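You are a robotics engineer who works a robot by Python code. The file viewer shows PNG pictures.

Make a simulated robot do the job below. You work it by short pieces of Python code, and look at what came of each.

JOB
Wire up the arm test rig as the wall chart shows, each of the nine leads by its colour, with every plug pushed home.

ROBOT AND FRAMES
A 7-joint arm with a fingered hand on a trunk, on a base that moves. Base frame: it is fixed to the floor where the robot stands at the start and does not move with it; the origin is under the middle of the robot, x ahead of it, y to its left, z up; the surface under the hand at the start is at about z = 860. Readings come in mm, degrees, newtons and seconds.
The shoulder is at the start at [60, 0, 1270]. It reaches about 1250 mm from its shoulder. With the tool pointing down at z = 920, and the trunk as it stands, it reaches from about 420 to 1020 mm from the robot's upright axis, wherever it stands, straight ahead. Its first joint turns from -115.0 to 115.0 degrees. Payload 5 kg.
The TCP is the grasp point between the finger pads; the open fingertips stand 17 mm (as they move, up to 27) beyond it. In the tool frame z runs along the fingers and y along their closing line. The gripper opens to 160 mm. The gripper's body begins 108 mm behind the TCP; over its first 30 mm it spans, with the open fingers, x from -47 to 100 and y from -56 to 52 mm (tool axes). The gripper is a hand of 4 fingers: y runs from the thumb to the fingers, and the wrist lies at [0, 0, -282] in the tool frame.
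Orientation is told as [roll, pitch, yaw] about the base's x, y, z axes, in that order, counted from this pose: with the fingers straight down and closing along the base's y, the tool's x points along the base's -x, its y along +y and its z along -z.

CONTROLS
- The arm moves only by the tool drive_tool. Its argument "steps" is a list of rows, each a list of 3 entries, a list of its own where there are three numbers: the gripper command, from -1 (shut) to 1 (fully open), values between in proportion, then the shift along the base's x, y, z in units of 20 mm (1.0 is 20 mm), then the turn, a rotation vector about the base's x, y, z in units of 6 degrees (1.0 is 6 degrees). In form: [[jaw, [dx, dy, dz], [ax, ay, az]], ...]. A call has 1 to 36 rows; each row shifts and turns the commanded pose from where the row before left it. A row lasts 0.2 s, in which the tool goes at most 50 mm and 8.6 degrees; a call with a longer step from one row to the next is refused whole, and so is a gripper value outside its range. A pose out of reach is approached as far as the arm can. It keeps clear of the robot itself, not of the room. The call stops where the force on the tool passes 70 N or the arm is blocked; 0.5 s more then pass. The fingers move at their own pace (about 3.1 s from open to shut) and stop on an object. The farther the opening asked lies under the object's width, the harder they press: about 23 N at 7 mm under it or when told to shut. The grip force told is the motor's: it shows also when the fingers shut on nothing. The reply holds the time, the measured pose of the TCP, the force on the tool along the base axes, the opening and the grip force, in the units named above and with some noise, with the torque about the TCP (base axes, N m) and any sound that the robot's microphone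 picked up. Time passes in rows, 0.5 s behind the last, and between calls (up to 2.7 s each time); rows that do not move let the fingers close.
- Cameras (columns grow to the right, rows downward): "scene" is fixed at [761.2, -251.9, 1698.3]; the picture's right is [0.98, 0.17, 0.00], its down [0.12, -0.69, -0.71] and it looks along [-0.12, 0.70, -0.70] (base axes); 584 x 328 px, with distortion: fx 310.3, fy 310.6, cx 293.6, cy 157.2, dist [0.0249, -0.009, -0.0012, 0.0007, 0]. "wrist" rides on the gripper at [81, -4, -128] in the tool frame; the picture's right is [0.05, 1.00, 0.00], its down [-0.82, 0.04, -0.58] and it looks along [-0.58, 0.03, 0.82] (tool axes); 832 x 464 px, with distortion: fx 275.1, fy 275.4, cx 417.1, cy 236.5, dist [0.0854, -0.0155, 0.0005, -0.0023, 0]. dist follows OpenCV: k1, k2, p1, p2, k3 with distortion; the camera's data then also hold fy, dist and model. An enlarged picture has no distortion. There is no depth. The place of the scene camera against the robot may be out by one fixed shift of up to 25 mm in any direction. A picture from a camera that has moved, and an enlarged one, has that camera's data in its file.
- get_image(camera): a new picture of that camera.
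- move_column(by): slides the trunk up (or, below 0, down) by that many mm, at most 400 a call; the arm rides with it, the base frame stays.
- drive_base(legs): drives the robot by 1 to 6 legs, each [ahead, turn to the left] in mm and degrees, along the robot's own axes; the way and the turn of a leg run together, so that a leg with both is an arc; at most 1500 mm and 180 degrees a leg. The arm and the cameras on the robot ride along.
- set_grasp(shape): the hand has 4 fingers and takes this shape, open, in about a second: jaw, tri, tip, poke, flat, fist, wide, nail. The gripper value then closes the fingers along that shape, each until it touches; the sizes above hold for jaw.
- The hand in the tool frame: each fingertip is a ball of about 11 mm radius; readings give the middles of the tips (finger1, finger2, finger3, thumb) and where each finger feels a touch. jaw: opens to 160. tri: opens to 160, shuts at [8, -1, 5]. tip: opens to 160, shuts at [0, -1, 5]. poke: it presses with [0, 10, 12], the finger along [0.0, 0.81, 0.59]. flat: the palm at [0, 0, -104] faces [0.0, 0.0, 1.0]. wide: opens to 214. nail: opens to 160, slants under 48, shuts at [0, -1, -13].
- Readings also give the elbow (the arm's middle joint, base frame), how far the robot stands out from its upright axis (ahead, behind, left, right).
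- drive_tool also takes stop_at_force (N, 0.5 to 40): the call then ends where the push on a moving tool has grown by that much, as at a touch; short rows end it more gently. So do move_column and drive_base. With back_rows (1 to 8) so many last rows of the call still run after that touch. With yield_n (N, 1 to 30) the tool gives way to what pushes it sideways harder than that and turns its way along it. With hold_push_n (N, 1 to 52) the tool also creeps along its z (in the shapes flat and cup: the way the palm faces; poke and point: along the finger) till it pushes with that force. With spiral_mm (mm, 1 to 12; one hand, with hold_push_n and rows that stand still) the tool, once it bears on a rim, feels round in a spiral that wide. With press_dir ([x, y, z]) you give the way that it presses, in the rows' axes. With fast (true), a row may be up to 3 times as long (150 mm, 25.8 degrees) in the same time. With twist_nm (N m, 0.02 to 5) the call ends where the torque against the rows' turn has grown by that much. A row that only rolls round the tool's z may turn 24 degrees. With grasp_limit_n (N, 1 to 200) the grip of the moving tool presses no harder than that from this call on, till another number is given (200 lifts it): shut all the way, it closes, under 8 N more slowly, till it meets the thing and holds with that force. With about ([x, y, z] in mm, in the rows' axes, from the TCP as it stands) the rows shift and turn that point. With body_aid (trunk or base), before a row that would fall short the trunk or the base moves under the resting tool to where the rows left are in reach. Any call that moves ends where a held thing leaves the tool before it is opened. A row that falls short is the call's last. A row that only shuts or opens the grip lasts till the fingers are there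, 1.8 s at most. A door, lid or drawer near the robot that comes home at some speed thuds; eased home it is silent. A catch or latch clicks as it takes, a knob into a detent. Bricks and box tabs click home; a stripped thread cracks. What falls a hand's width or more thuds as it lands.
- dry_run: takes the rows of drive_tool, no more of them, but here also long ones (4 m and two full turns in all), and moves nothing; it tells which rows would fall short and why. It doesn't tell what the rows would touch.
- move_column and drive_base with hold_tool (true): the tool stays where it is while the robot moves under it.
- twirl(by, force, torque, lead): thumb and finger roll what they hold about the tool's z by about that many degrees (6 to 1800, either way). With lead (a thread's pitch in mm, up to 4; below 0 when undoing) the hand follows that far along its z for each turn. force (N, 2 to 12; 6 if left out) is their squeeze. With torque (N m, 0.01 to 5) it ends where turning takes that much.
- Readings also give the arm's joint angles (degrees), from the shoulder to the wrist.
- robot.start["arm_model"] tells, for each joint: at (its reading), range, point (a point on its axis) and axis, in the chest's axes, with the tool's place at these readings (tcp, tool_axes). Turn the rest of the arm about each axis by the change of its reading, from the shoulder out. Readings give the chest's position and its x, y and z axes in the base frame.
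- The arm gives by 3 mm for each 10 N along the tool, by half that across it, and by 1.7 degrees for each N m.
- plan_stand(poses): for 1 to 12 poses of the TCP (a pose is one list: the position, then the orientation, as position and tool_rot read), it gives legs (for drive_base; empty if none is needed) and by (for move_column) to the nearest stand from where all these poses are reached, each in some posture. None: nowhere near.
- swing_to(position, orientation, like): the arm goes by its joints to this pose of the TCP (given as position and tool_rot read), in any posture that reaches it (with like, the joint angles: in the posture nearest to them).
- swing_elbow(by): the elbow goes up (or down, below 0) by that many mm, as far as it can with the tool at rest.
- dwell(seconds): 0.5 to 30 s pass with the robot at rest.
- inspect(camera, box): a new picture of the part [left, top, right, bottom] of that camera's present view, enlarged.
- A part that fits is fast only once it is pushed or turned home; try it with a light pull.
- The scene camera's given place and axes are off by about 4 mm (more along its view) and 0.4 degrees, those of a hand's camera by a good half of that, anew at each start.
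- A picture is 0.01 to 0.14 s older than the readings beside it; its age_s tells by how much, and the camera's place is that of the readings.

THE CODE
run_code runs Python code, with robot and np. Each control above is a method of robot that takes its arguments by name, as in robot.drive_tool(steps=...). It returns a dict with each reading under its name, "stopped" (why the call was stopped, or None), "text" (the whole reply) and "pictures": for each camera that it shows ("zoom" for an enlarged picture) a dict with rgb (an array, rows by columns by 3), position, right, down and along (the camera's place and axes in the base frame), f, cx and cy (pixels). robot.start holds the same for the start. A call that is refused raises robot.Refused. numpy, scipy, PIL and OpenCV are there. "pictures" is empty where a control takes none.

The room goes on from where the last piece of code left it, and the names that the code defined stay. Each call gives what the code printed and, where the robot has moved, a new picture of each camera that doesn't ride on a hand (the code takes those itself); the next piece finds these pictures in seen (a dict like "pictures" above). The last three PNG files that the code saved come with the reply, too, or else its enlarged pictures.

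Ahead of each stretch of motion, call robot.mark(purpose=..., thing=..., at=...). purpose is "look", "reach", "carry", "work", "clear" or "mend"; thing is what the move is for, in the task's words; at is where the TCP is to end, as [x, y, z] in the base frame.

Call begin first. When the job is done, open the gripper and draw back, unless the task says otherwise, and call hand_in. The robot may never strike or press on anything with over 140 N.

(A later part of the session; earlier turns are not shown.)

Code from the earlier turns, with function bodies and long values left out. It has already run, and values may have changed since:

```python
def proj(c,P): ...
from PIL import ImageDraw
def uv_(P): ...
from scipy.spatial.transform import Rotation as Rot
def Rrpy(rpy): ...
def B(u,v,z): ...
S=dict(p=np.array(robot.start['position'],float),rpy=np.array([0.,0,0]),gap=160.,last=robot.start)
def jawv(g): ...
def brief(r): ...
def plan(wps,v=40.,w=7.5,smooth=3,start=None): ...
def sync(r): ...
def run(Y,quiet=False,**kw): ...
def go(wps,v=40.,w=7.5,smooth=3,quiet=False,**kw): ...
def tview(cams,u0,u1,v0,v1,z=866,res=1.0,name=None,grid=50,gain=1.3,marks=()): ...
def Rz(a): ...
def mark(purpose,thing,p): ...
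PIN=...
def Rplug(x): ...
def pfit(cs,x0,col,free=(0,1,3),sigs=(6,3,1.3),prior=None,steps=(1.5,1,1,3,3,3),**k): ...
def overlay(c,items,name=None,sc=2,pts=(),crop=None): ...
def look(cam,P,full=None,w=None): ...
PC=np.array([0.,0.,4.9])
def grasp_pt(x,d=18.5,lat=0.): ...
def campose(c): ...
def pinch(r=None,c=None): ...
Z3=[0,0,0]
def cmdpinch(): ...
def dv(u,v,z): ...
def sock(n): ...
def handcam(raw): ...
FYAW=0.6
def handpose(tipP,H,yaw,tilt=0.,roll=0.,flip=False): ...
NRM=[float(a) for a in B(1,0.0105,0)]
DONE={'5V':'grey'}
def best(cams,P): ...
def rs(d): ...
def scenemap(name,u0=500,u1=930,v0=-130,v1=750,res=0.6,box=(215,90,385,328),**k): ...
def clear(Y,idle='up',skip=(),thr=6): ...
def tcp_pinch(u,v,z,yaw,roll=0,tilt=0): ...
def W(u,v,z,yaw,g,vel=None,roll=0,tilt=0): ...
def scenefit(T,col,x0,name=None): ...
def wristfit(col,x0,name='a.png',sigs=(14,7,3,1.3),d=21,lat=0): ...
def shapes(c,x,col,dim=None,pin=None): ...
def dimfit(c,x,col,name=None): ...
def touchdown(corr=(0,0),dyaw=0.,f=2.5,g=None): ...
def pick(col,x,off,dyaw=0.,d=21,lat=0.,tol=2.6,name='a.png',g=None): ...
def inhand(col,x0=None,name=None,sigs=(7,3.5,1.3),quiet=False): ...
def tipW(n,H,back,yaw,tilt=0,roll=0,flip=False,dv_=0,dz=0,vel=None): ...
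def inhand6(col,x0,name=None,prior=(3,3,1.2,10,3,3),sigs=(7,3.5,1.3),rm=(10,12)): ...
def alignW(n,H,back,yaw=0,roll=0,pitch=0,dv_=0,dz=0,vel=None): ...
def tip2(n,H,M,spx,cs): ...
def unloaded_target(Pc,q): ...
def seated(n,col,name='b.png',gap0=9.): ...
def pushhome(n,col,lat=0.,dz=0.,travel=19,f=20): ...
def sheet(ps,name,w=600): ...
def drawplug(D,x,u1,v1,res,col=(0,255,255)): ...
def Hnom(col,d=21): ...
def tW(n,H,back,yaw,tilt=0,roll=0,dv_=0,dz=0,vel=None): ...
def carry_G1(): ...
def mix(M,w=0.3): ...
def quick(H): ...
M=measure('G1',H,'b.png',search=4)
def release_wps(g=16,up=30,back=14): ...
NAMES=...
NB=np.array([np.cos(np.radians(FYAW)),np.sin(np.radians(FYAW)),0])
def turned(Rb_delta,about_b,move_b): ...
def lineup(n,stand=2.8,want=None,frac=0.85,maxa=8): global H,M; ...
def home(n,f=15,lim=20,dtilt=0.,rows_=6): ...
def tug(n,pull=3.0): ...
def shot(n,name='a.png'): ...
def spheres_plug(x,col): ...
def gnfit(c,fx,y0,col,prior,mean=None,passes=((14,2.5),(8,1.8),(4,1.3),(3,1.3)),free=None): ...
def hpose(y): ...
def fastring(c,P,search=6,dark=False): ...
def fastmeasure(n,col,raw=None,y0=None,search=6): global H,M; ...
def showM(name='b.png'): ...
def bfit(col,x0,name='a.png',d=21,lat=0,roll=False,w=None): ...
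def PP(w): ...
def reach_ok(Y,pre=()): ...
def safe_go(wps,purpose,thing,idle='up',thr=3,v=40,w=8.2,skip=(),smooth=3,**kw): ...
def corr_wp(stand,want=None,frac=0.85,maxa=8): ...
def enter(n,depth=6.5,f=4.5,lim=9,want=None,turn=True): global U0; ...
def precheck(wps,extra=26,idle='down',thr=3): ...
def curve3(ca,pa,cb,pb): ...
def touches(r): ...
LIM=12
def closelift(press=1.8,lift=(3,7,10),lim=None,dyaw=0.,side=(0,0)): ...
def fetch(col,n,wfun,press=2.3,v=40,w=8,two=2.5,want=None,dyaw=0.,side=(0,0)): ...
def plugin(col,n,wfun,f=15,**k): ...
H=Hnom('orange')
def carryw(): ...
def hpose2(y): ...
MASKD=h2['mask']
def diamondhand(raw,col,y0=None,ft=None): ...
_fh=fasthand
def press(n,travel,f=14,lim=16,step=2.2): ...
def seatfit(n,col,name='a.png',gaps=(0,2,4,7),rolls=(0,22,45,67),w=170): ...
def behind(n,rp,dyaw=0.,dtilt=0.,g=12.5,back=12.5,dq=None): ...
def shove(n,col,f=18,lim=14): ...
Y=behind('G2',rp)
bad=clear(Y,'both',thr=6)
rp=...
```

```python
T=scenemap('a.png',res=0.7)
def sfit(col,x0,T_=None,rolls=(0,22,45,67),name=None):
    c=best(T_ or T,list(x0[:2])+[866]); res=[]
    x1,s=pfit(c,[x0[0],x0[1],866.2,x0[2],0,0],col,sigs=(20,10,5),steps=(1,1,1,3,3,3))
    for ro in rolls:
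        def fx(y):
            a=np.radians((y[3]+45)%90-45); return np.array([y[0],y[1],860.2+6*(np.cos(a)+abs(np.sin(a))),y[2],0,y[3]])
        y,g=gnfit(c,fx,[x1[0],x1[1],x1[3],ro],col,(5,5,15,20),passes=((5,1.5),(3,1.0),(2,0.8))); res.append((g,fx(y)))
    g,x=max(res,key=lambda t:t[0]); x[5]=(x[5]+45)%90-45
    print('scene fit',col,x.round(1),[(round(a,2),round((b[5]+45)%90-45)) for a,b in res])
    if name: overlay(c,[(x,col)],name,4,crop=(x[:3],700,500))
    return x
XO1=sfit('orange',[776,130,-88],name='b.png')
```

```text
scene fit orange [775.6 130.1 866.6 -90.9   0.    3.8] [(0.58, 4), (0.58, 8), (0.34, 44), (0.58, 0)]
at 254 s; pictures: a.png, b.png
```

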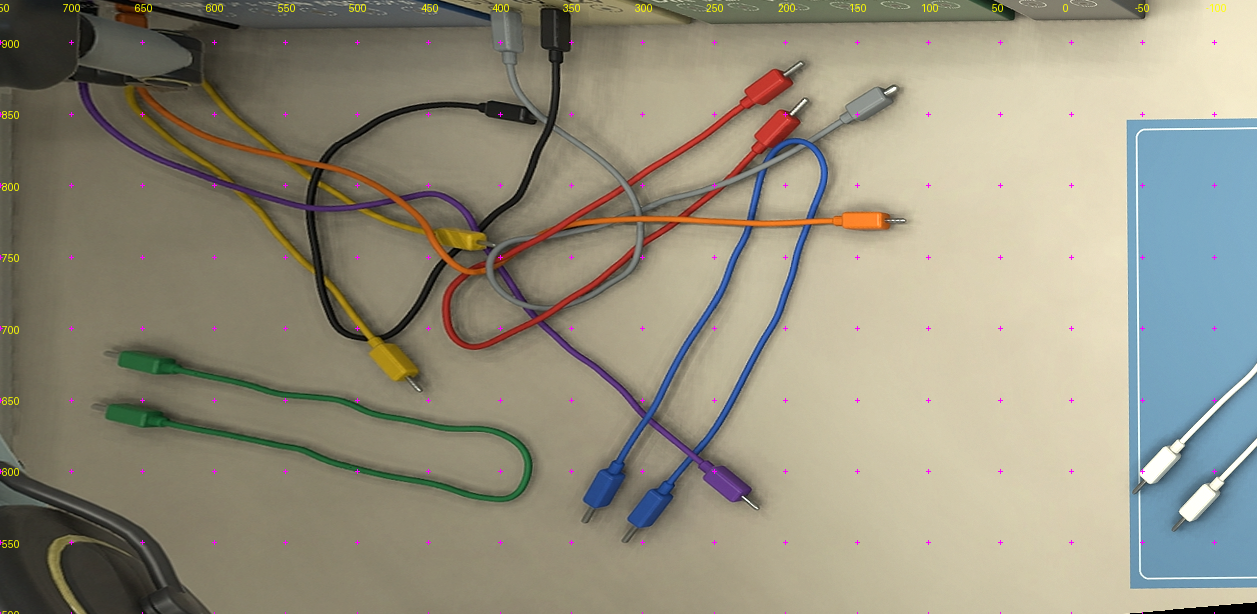

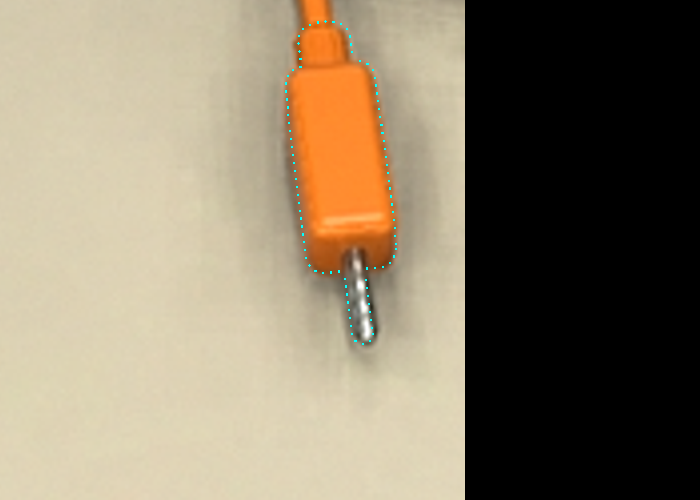

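```python
cs=look('scene',[765,345,866],w=60); overlay(cs,[],'a.png',2.2)
cs=look('scene',[822,205,866],w=50); overlay(cs,[],'b.png',2.0)
```

```text
at 254 s; pictures: a.png, b.png
```

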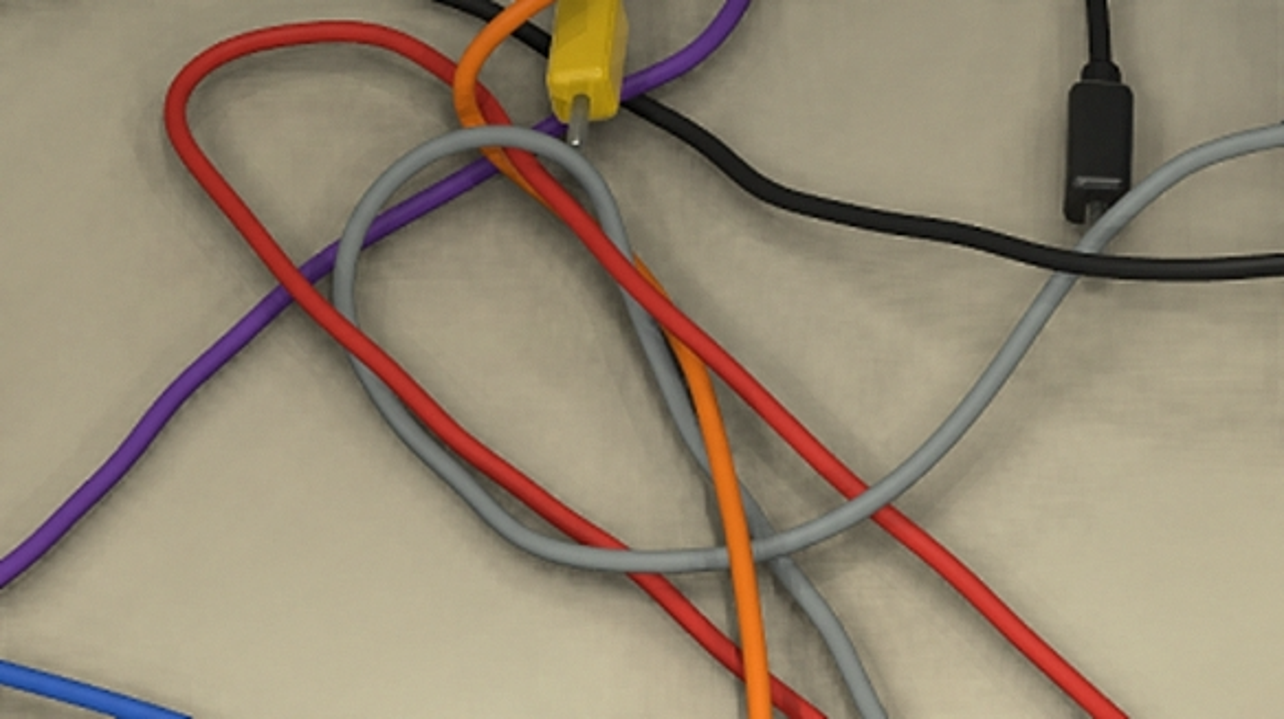

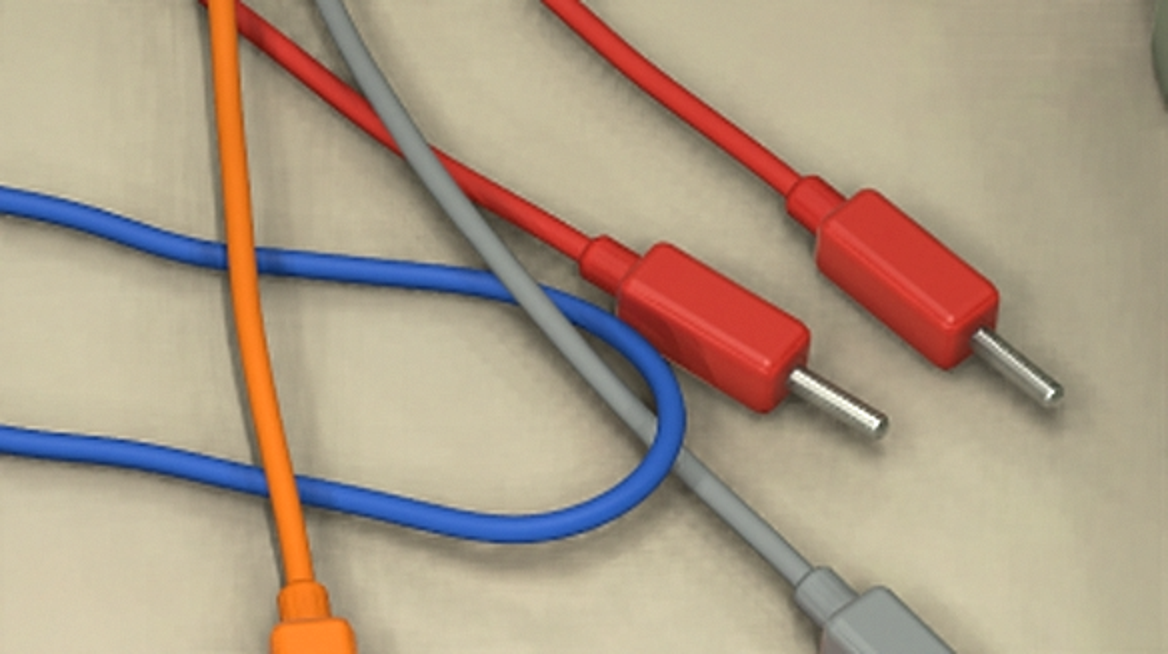

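```python
def unload_release(n,g=14,up=34,back=20,f=None):
    """from a push behind the plug: back off, open, lift away"""
    F=max(0,-uv_(S['last']['contact_force'])[0]); p0=S['p']+np.array(NRM)*0.3*F; S['p']=p0; q0=S['rpy'].copy(); zt=Rrpy(q0)@np.array([0,0,1.]); nb=np.array(NRM); b=0.3*F+2.5
    wr=[(p0-nb*b,q0,0,8),(p0-nb*(b+1),q0,g),(p0-nb*(b+3)-zt*9,q0,g,9),(p0-nb*(b+back)-zt*up,q0,g,22)]
    mark('clear',f'{DONE.get(n,"")} plug in {NAMES[n]}',wr[-1][0]); r=go(wr,smooth=2,quiet=True); sync(r); print('released',r['time'],r['stopped'],uv_(r['contact_force']).round(1)); return r
r=unload_release('G2'); shot('G2','b.png')
g=grasp_pt(XO1,21); yw=XO1[3]
wps=[W(790,470,965,-15,17,roll=8),W(755,230,945,-70,18),W(g[0]-5,g[1],915,yw,18),W(g[0]-2,g[1],893,yw,18,14)]
r=safe_go(wps,'reach','the second orange plug','up',thr=2,v=42)
if r: x,off,dy,c=bfit('orange',XO1,'a.png')
```

```text
released 255.4 None [ 0.  -1.  -0.4]
clear: {'driver': (6.5, 'idle', 16)} of 17
stopped: None | uvz [773.9 151.9 899.6] | time=259.3 position=[706.4, 350.7, 899.6] tool_rot=[-0.2, 0.1, -75.2] contact_force=[0.1, 0.6, 0.2] wrist_torque=[-0.01, -0.04, 0.02] finger_gap=17.9 grip_force=0.0 fingertips=[[30.1, 122.5, -12.0], [-0.1, 19.0, 6.3], [-30.2, 124.2, -14.1], [-0.4, -20.9, 4.0]] joint angles=[23.5, 29.1, 9.5, 102.9, -6.0, 48.7, 14.4]
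   > joints allow a turn about the tool's z of: [190.0, -10.0]
   err [-0.2  0.7  1.7] rows 17
bench fit orange [ 7.763e+02  1.329e+02  8.655e+02 -9.040e+01  1.000e-01  2.600e+00] good 0.46 off [3.2 3. ] = ahead/left [-3.   3.1] dyaw 0.2 pinch [773.3 151.  895.3]
at 259 s; pictures: scene, b.png, a.png
```

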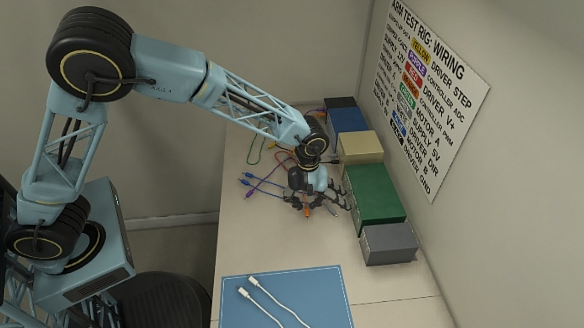

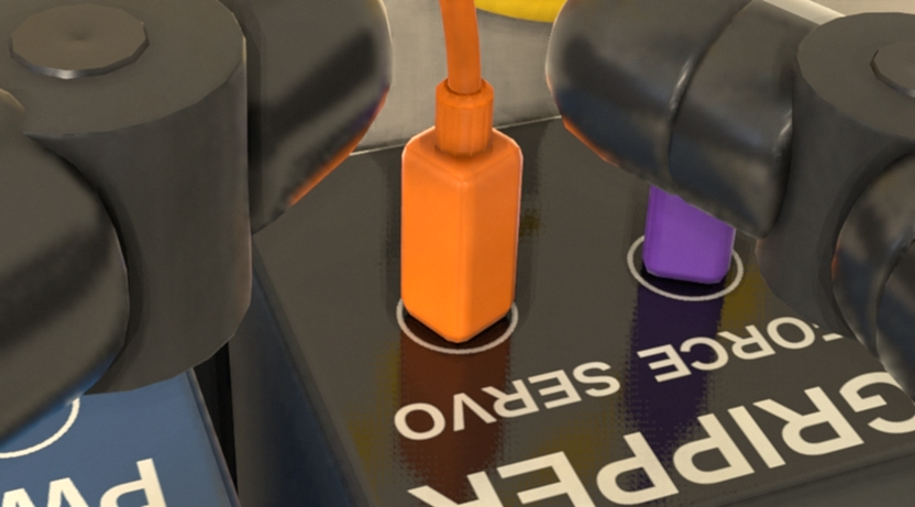

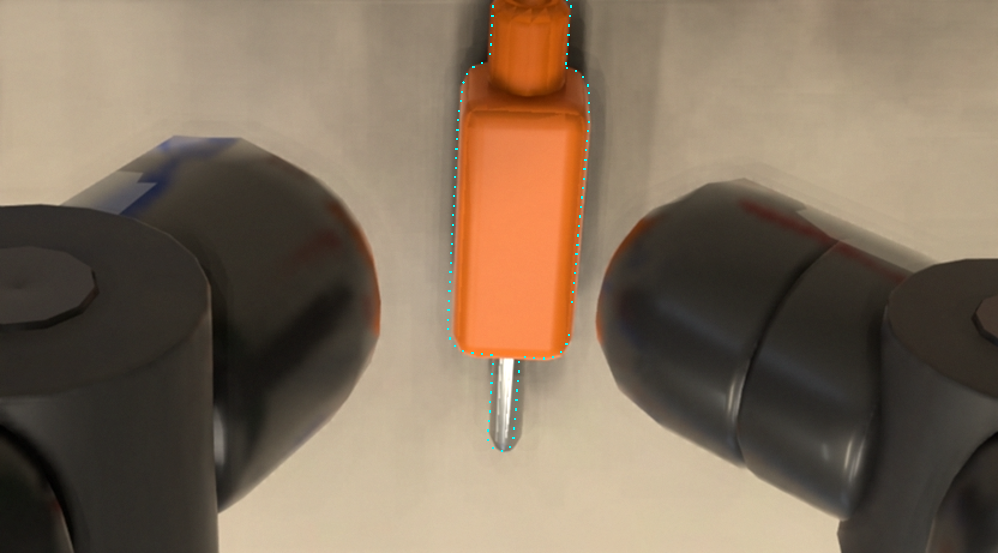

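```python
r=touchdown(off*np.array([0.8,0.85]),dy,g=17); x,off,dy,c=bfit('orange',x,'a.png')
H=Hnom('orange')
def carryw():
    c0=cmdpinch()
    return [W(c0[0]-8,c0[1]+14,925,-86,0,25),W(775,300,965,-52,0),W(805,500,972,-12,0,roll=20),W(822,606,958,6,0,roll=36),tW('PWM',H,32,2,3,37,10,24,vel=26),tW('PWM',H,8.5,0,3,37,1.2,vel=13)]
print(precheck(carryw(),idle='both'))
p_,q_=handpose(sock('PWM')+[14.2,0,0],H,0,3,37); clear(np.array([np.r_[p_,q_,8]]),'both',thr=12)
```

```text
stopped: stopped in row 6: the force on the tool changed by as much as was asked; the commanded pose now lies on the row's line, as far along as the tool got | uvz [775.6 152.5 877.4] | time=261.2 position=[707.9, 351.8, 877.4] tool_rot=[-0.2, 0.1, -75.2] contact_force=[-0.6, 0.3, 0.3] wrist_torque=[-0.01, 0.03, 0.01] finger_gap=18.2 grip_force=0.1 fingertips=[[30.1, 122.5, -12.0], [-0.1, 19.0, 6.3], [-30.2, 124.2, -14.1], [-0.4, -20.9, 4.0]] joint angles=[23.2, 30.8, 9.2, 103.2, -6.3, 46.8, 14.6]
   > touch: [-, -, -, [-0.5, -24.9, 19.5]]
   > joints allow a turn about the tool's z of: [200.0, -20.0]
   > stopped in row 6: the force on the tool changed by as much as was asked; the commanded pose now lies on the row's line, as far along as the tool got
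   err [0. 0. 0.] rows 6
bench fit orange [ 7.770e+02  1.324e+02  8.656e+02 -9.110e+01  2.000e-01 -2.300e+00] good 0.44 off [1.6 1.7] = ahead/left [-1.7  1.5] dyaw -0.6 pinch [775.8 151.7 874.2]
clear: {'driver': (7.1, 'idle', 3), 'supply': (8.0, 'idle', 5)} of 22
23 rows
True
clear: {'controller': (8.0, 'thumb', 0), 'gripper': (5.0, 'idle', 0)} of 1
at 261 s; pictures: scene, a.png
```

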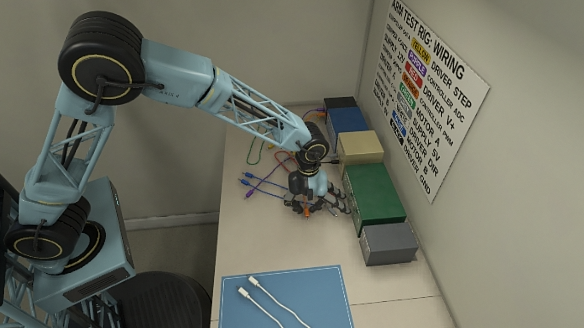

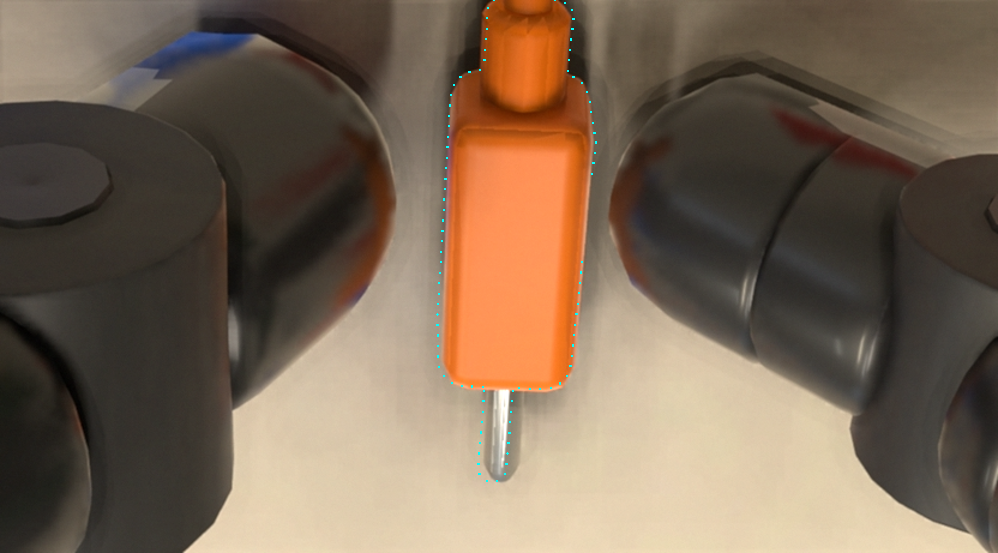

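```python
GH=0.
def rows_of(Y):
    rows=[]
    for a,b in zip(Y[:-1],Y[1:]):
        rv=Rot.from_matrix(Rrpy(b[3:6])@Rrpy(a[3:6]).T).as_rotvec(degrees=True)
        rows.append([jawv(max(b[6],GH)),[float(x) for x in (b[:3]-a[:3])/20],[float(x) for x in rv/6]])
    return rows
def closelift(press=1.8,lift=(3,7,10),lim=None,dyaw=0.,side=(0,0)):
    g=S['gap']; j=jawv(GH)
    rows=[[jawv(g),dv(side[0],side[1],-press*.4),[0,0,dyaw/6]],[jawv(g if g<14 else 11),dv(0,0,-press*.6),Z3]]+[[j,Z3,Z3]]*2+[[j,dv(0,0,h),Z3] for h in lift]
    r=robot.drive_tool(steps=rows,grasp_limit_n=lim or LIM); S['last']=r; S['gap']=0.; sync(r)
    print('lifted: t',r['time'],'stopped',r['stopped'],'gap',r['finger_gap'],'grip',r['grip_force'],r['fingertips'],touches(r)); return r
def anyhand(raw,col,y0=None,ft=None):
    """flat hold, or the edge-on hold when the pads have shut above the plug"""
    ft=ft or S['last']['fingertips']
    if ft[1][1]-ft[3][1]>25: return _fh(raw,col,y0,ft)
    h=handcam(raw); h['mask']=MASKD; m_=np.array([20.8,-1.3,0,0,-15.8,48])
    y,g=max([gnfit(h,hpose2,m_+[0,0,0,pp,0,0] if y0 is None else y0,col,(2.5,2,5,8,1.0,10),m_) for pp in ((0,-8,6) if y0 is None else (0,))],key=lambda t:t[1])
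    x=hpose2(y); tip=x[:3]+Rplug(x)@np.array([PIN[col][0],0,0]); print('edge-on',y.round(1),round(g,2),tip.round(1))
    return dict(y=y,x=x,col=col,raw=raw,tip=tip,h=h,good=g+0.05)
fasthand=anyhand
def fetch(col,n,wfun,press=2.3,v=40,w=8,two=3.5,want=None,dyaw=0.,side=(0,0),gh=0.):
    global GH
    mark('carry',f'{col} plug to {NAMES[n]}',wfun()[-1][0]); GH=gh
    r=closelift(press=press,dyaw=dyaw,side=side)
    if r['stopped'] or touches(r)[1] is None or touches(r)[3] is None: print('NO HOLD'); return False
    if r['grip_force']<5: GH=0.
    r=run(plan(wfun(),v=v,w=w),quiet=True); print('carried: t',r['time'],'stopped',r['stopped'],'gap',r['finger_gap'],'grip',r['grip_force'],'force',uv_(r['contact_force']).round(1),touches(r),r['fingertips'])
    if r['stopped'] or touches(r)[1] is None or 'out of reach' in r['text']: print('CARRY ENDED'); return False
    if not fastmeasure(n,col): print('MEASURE DOUBTFUL'); return False
    e=mix(M)
    if not 2<e[0]<18 or np.hypot(e[1],e[2])>12: print('FAR OFF'); return False
    if np.hypot(e[1],e[2])>two:
        p,q=corr_wp(3.0,want); r=run(plan([(p,q,0)],v=4.5,w=4,smooth=1),quiet=True)
        if r['stopped']: brief(r); return False
        if not fastmeasure(n,col,y0=H['y'],search=4): print('MEASURE DOUBTFUL'); return False
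    return True
def plugin(col,n,wfun,f=15,single=True,depth=6.5,**k):
    global GH
    ok=fetch(col,n,wfun,**k)
    if ok:
        d=enter(n,lim=12,depth=depth,want=k.get('want'))
        if d>3.0 and touches(S['last'])[1] is not None and single:
            GH=0.
            if press(n,PIN[col][0]-d+4.5,f=f,lim=20): tug(n)
    if 'h' in H: showM('b.png')
    shot(n)
LIM=9
plugin('orange','PWM',carryw,press=2.3,side=(1.2,1.3),gh=5.5,two=5)
```

```text
lifted: t 263.6 stopped None gap 12.2 grip 8.6 [[30.6, 94.1, 4.7], [0.3, 13.2, 4.9], [-30.5, 96.1, 3.9], [0.0, -17.1, 3.2]] [None, [0.5, 4.8, 6.6], None, [-0.4, -7.2, 5.5]]
carried: t 268.8 stopped None gap 12.0 grip 9.1 force [ 0.2 -0.6 -0.8] [None, [-0.1, 5.1, 7.0], None, [0.2, -6.6, 5.6]] [[30.6, 94.1, 4.7], [0.3, 13.2, 4.9], [-30.4, 95.3, 4.5], [0.0, -17.1, 3.2]]
in hand: d 21.1 lat -1.01 yaw 0.4 pitch -1.6 z -13.2 roll -5.0 good [0.49, 0.49, 0.5, 0.5, 0.49] tip [ 35.1  -0.8 -14.2]
ring [911.9 558.2 899.9] R 7.74 score 72 | by ring [7.65 0.28 1.31] by plane [8.38 0.75 0.74] | axis yaw -0.9 pitch 1.6 | 0.40s
enter: t 271.1 stopped stopped in row 6: the force on the tool changed by as much a depth 4.0 force [-2.6 -0.5  0.8] gap 6.4 False
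press: t 273.0 stopped stopped in row 7: the force on the tool changed by depth 8.8 force [-5.3 -2.2  2.7] gap 2.4 [None, [0.7, 5.1, 14.3], None, [1.3, -4.5, 9.9]] []
at 273 s; pictures: scene, b.png, a.png
```

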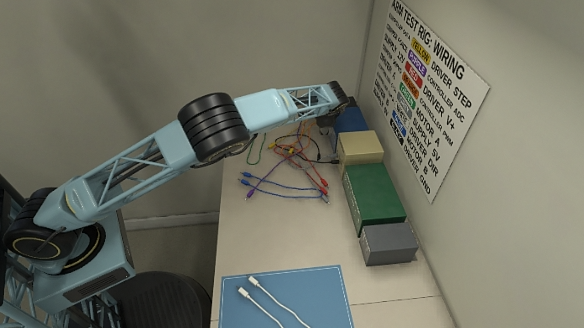

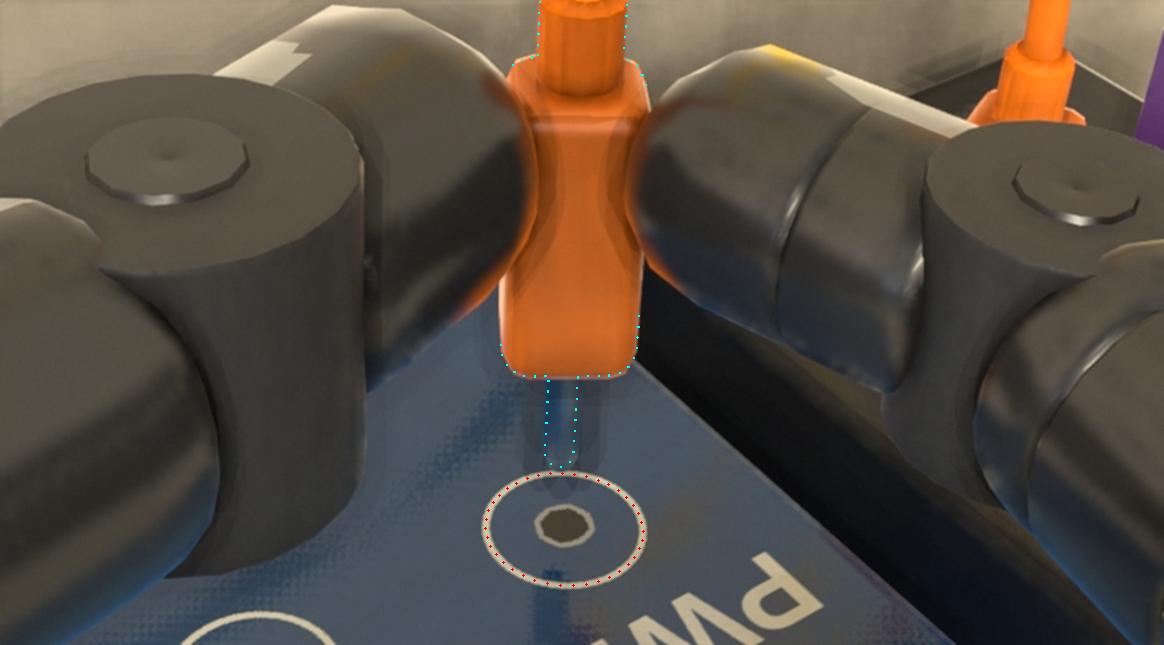

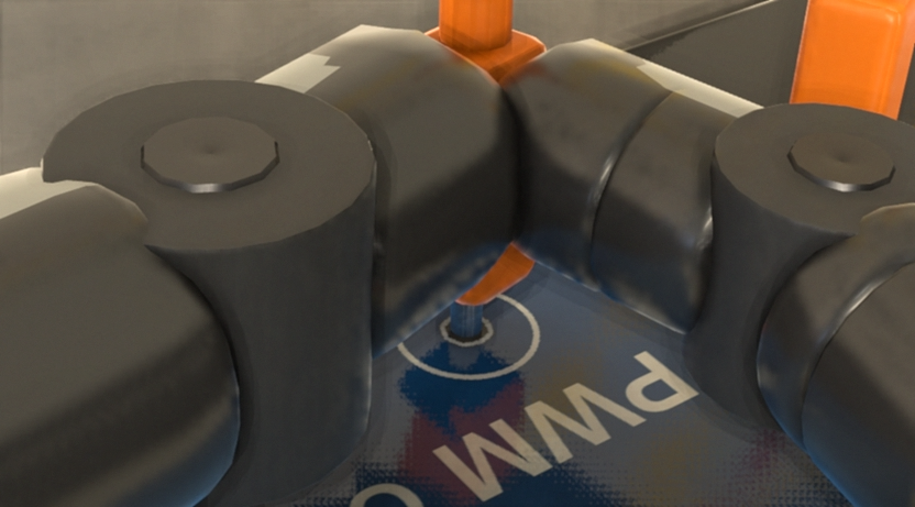

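```python
y,rp=seatfit('PWM','orange',gaps=(5,8,11)); print(uv_(S['p']).round(1),uv_(S['last']['position']).round(1),S['rpy'])
```

```text
seat PWM ring [911.9 557.1 901.1] 29 | gap 8.2 yaw 1.4 pitch 0.1 roll 70 good 0.50 | rear - pinch [-9.6  4.3 -7.4]
[884.5 548.7 912.4] [884.5 548.7 912.4] [37.  -0.5 14.8]
at 273 s; pictures: a.png
```

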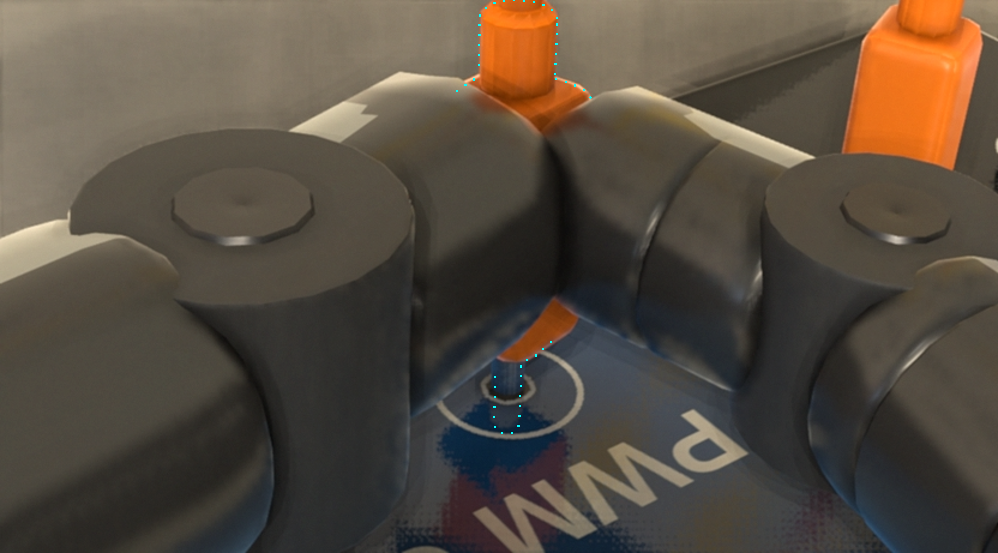

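```python
zt=uv_(Rrpy(S['rpy'])@np.array([0,0,1.])); p0=S['p'].copy(); GH=0.
Y=np.array([np.r_[p0,S['rpy'],0]]+[np.r_[p0+B(*(NB*a-zt*b)),S['rpy'],0] for a,b in((1.5,0.8),(4,1.1),(6.5,1.1))])
r=run(Y,grasp_limit_n=14,quiet=True); print(uv_(r['contact_force']).round(1),r['stopped'])
y,rp=seatfit('PWM','orange','b.png',gaps=(3,6,8))
def finish(n,col,y,rp,f=16,dq=None):
    Y=behind(n,rp,dq=dq); bad=clear(Y[1:],'both',thr=6)
    if not all(b[0]>0.5 for b in bad.values()): print('NOT MOVED'); return False
    mark('work',f'{col} plug into {NAMES[n]}',Y[-1][:3]+B(y[0]+4,0,0)); r=run(Y,grasp_limit_n=12,quiet=True)
    y,rp=seatfit(n,col,'b.png',gaps=(y[0],y[0]+2),rolls=(0,22,45,67))
    if not(abs(rp[1])<3.5 and abs(rp[2])<3.5 and 7<rp[0]<18): print('OFF'); return False
    off=np.array([0,rp[1],rp[2]])*0.8
    r=robot.drive_tool(steps=[[-1,dv(*(NB*0.8+off/2)),Z3]]*2+[[-1,dv(*(NB*0.8)),Z3]]+[[-1,Z3,Z3]]*4,hold_push_n=f,press_dir=NRM,grasp_limit_n=14); S['last']=r; sync(r)
    ok='snap' in r['text']
    print('shove: t',r['time'],r['stopped'],'force',uv_(r['contact_force']).round(1),'pinch to face %.1f'%(sock(n)[0]-pinch()[0]),touches(r),'SNAP' if ok else 'no snap')
    if ok: DONE[n]=col
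    seatfit(n,col,gaps=(0,2,4)); return ok
if y[0]<8: finish('PWM','orange',y,rp)
```

```text
[-14.1  -3.4   3.5] None
seat PWM ring [911.9 557.7 899.7] 30 | gap 7.7 yaw 0.3 pitch 0.4 roll 74 good 0.49 | rear - pinch [-9.7  5.8 -9.2]
clear: {} of 9
seat PWM ring [911.9 555.6 900.3] 50 | gap 7.8 yaw -0.4 pitch 0.2 roll 71 good 0.58 | rear - pinch [12.2 -0.1  1.2]
shove: t 279.5 None force [-14.7  -1.7  -0.6] pinch to face 41.7 [None, None, None, [-10.4, -8.2, 1.5]] no snap
seat PWM ring [911.9 556.8 900.2] 38 | gap 4.8 yaw -1.4 pitch -0.3 roll 66 good 0.59 | rear - pinch [ 8.8 -0.7  0.8]
at 280 s; pictures: scene, b.png, a.png
```

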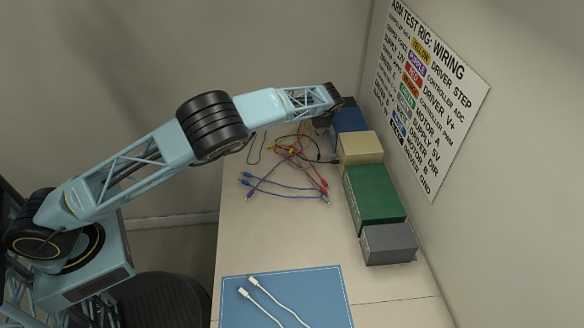

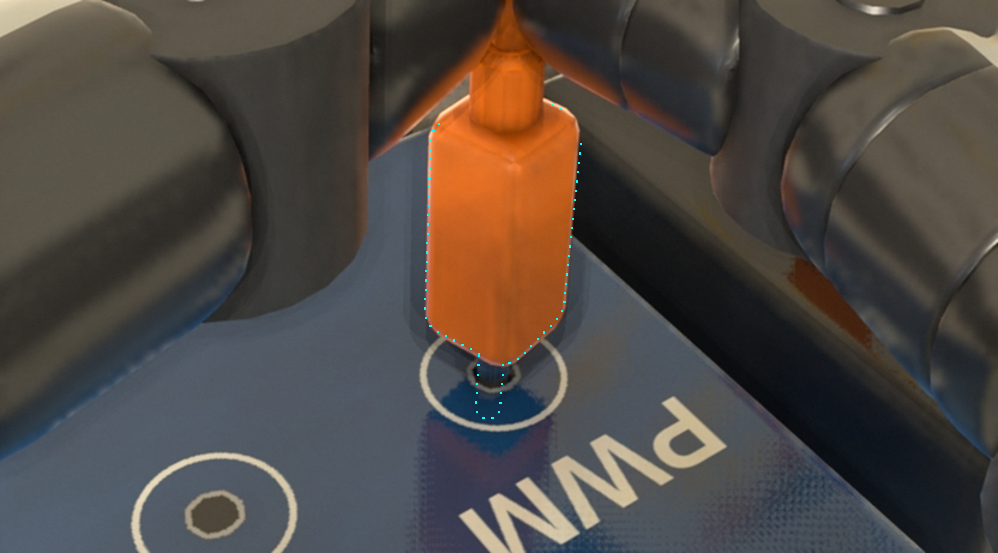

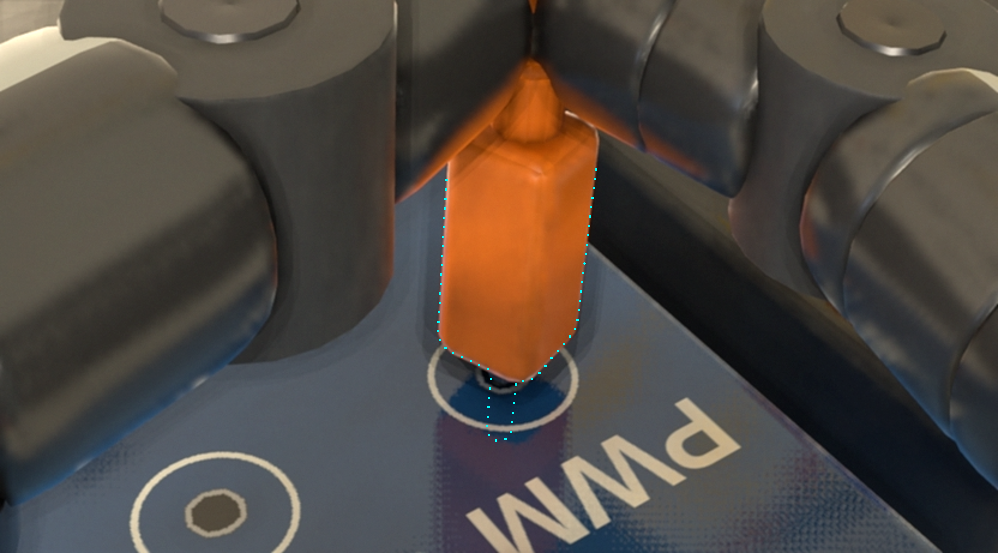

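```python
yt=uv_(Rrpy(S['rpy'])@np.array([0,1,0.]))
r=robot.drive_tool(steps=[[-1,dv(*(-yt*1.0)),Z3]]*2+[[-1,Z3,Z3]]*5,hold_push_n=21,press_dir=NRM,grasp_limit_n=16); S['last']=r; sync(r)
ok='snap' in r['text']; print(r['stopped'],uv_(r['contact_force']).round(1),touches(r),ok)
if ok: DONE['PWM']='orange'
y,rp=seatfit('PWM','orange',gaps=(0,2,4))
T=scenemap('b.png',res=0.7)
```

```text
None [-20.2  -2.2   1.3] [None, [-8.4, 9.0, 5.5], None, [-9.8, -6.9, 1.1]] True
seat PWM ring [911.9 558.  899.9] 25 | gap 0.8 yaw -0.4 pitch 0.0 roll 61 good 0.60 | rear - pinch [8.5 0.3 1.3]
at 281 s; pictures: scene, a.png, b.png
```

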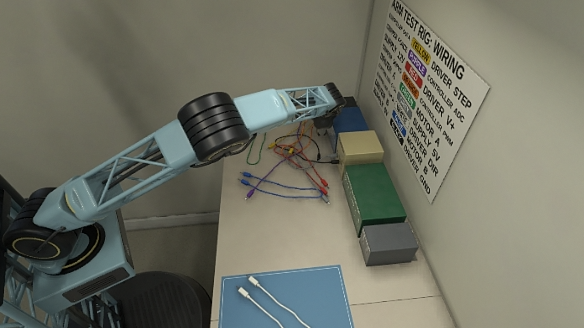

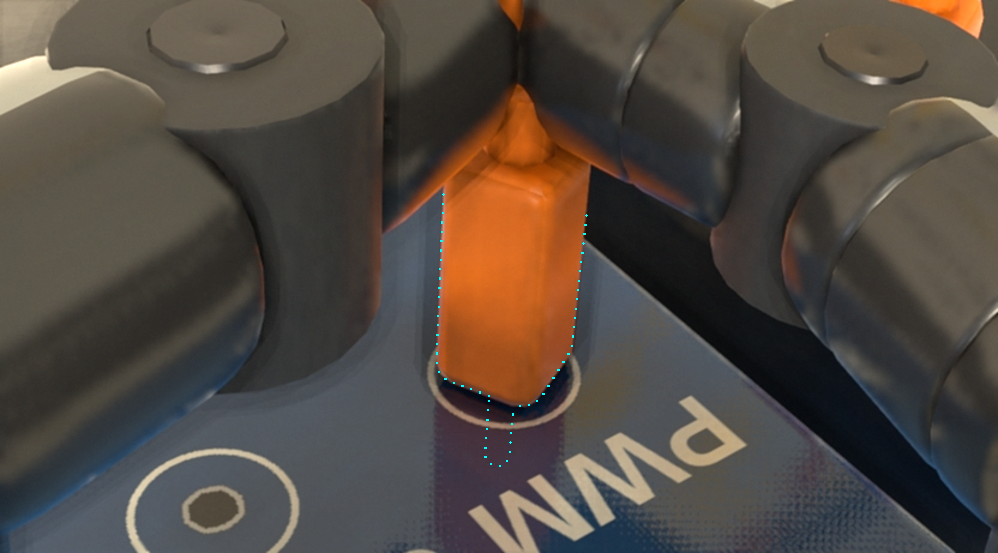

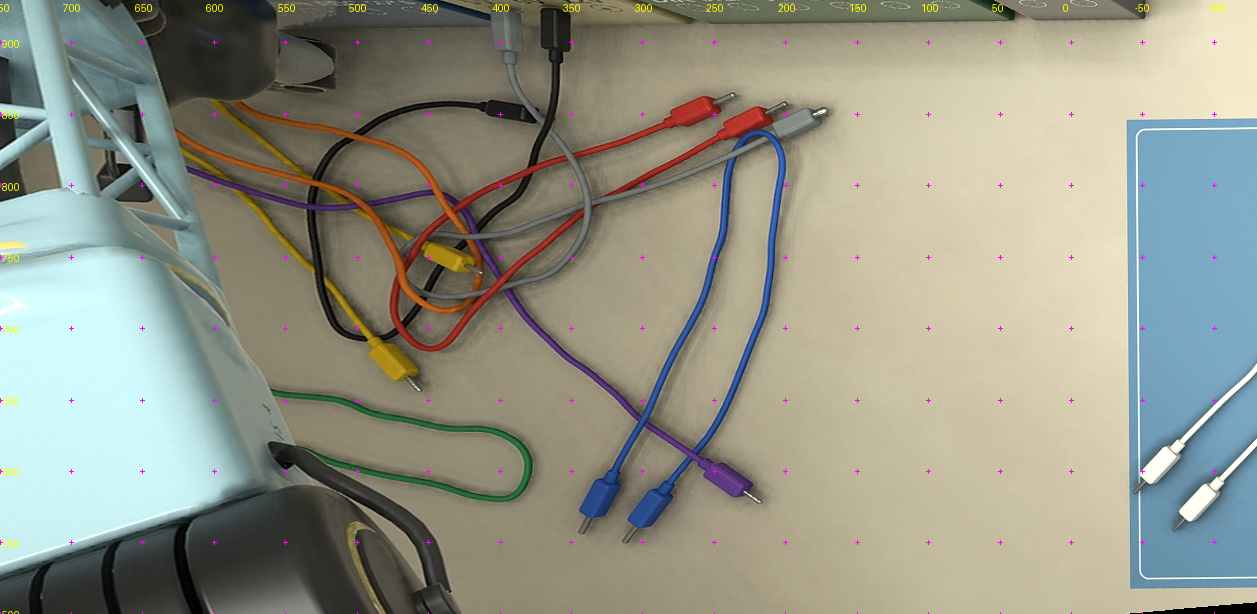

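```python
XB1=sfit('blue',[562,307,138]); XB2=sfit('blue',[572,337,148]); XP2=sfit('purple',[587,229,-120])
I=tview(T,530,680,190,380,866,0.19,None,grid=20,gain=1.3); D=ImageDraw.Draw(I)
for x_ in (XB1,XB2,XP2): drawplug(D,x_,680,380,0.19)
I.save('a.png')
def rel(a,b):
    R=Rz(b[3]); P=np.array([b[:3]+R@np.array([s,t,0]) for s,t in((0,6),(0,-6),(-27.3,-6),(-27.3,6))]); return ((P-a[:3])@Rz(a[3]))[:,:2].round(1).tolist()
print(rel(XB1,XB2),rel(XB1,XP2))
I=tview(T,670,880,150,560,866,0.34,'b.png',gain=1.5)
g=grasp_pt(XB1,21); yw=XB1[3]-360
st=(S['p']+B(-25,-15,25),S['rpy'],14.)
Y=plan([W(780,480,965,-25,10,roll=15),W(640,340,965,-140,6),W(g[0],g[1],920,yw,4),W(g[0],g[1],878,yw,4)],start=st,v=42,w=8.4); print(len(Y),reach_ok(Y,[[0,dv(-25,-15,25),Z3]]))
```

```text
scene fit blue [564.  303.2 866.4 141.9   0.   -1.8] [(0.56, -2), (0.56, 24), (0.56, 39), (0.56, -12)]
scene fit blue [570.2 336.7 866.4 149.7   0.   -2.4] [(0.56, -2), (0.56, 20), (0.55, 33), (0.56, -16)]
scene fit purple [ 586.6  228.4  867.3 -125.5    0.   -11.3] [(0.49, -5), (0.47, 24), (0.47, 44), (0.5, -11)]
[[15.0, -24.3], [16.6, -36.2], [-10.4, -39.9], [-12.1, -28.0]] [[-69.9, 44.6], [-57.9, 45.1], [-56.7, 17.8], [-68.7, 17.3]]
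32 True
at 281 s; pictures: scene, a.png, b.png
```

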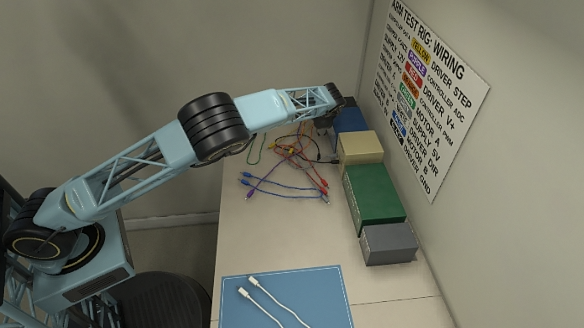

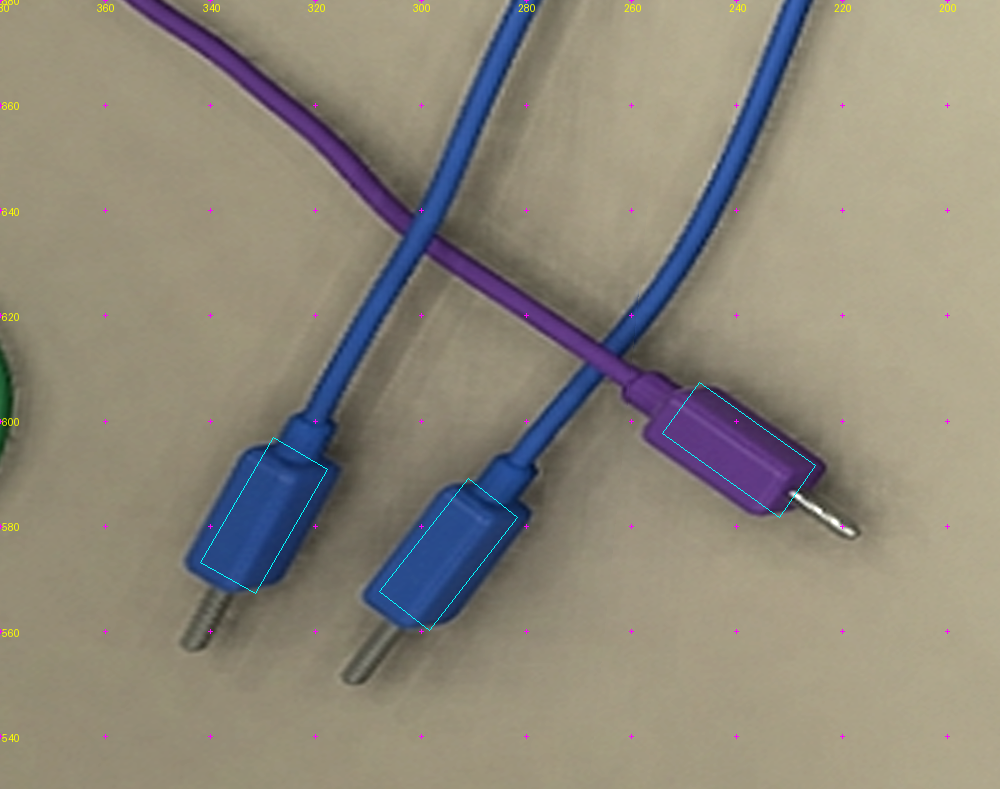

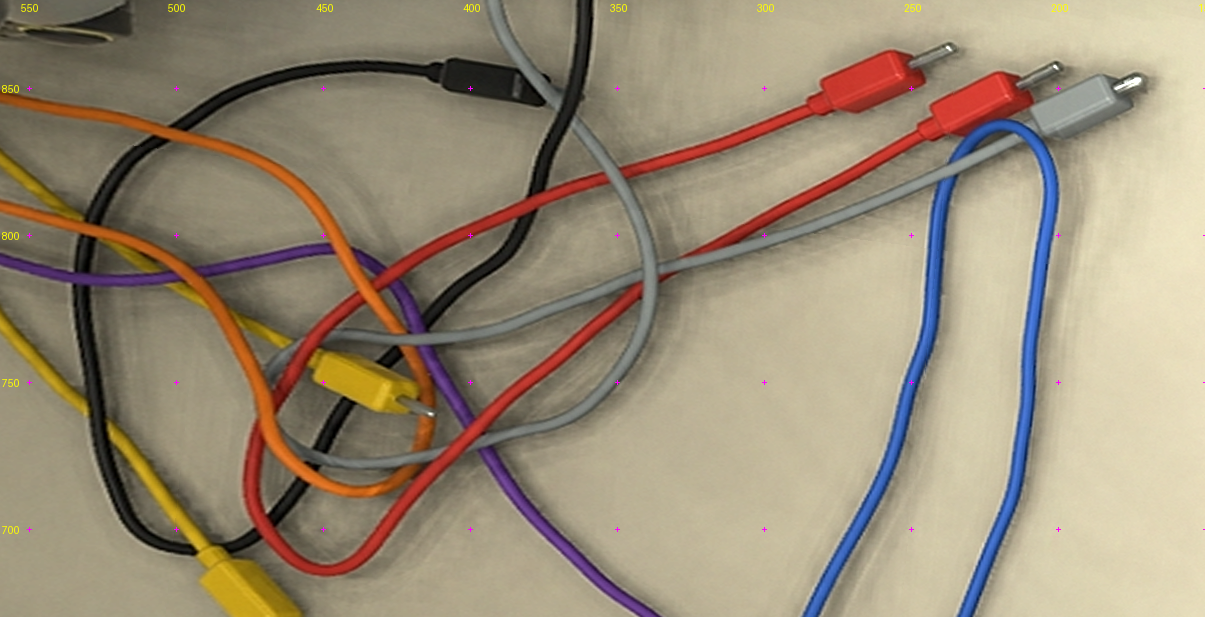

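```python
r=unload_release('PWM'); shot('PWM','b.png')
wps=[W(780,470,962,-25,14,roll=18),W(650,340,950,-140,15),W(g[0],g[1],915,yw,15),W(g[0],g[1],893,yw,15,14)]
r=safe_go(wps,'reach','blue plug','up',v=42,w=8.4)
if r: x,off,dy,c=bfit('blue',XB1,'a.png',w=200)
```

```text
released 283.2 None [-0.2 -0.   0. ]
clear: {} of 31
stopped: None | uvz [580.1 290.4 898.4] | time=289.8 position=[482.9, 433.2, 898.4] tool_rot=[0.2, 0.0, 157.2] contact_force=[0.8, 0.7, -0.9] wrist_torque=[-0.02, 0.0, 0.02] finger_gap=15.0 grip_force=0.1 fingertips=[[29.9, 123.9, -14.3], [0.3, 17.8, 6.3], [-30.4, 124.9, -14.3], [0.1, -19.5, 4.1]] joint angles=[-25.7, 17.9, -25.9, 124.0, 11.9, 40.6, 145.0]
   > joints allow a turn about the tool's z of: [10.0, -290.0]
   err [-0.5  0.1  0.5] rows 31
bench fit blue [ 5.672e+02  3.026e+02  8.655e+02  1.425e+02  1.000e-01 -5.000e-01] good 0.49 off [ 3.3 -0.9] = ahead/left [-3.1 -1.3] dyaw 0.5 pinch [580.6 290.7 892.9]
at 290 s; pictures: scene, b.png, a.png
```

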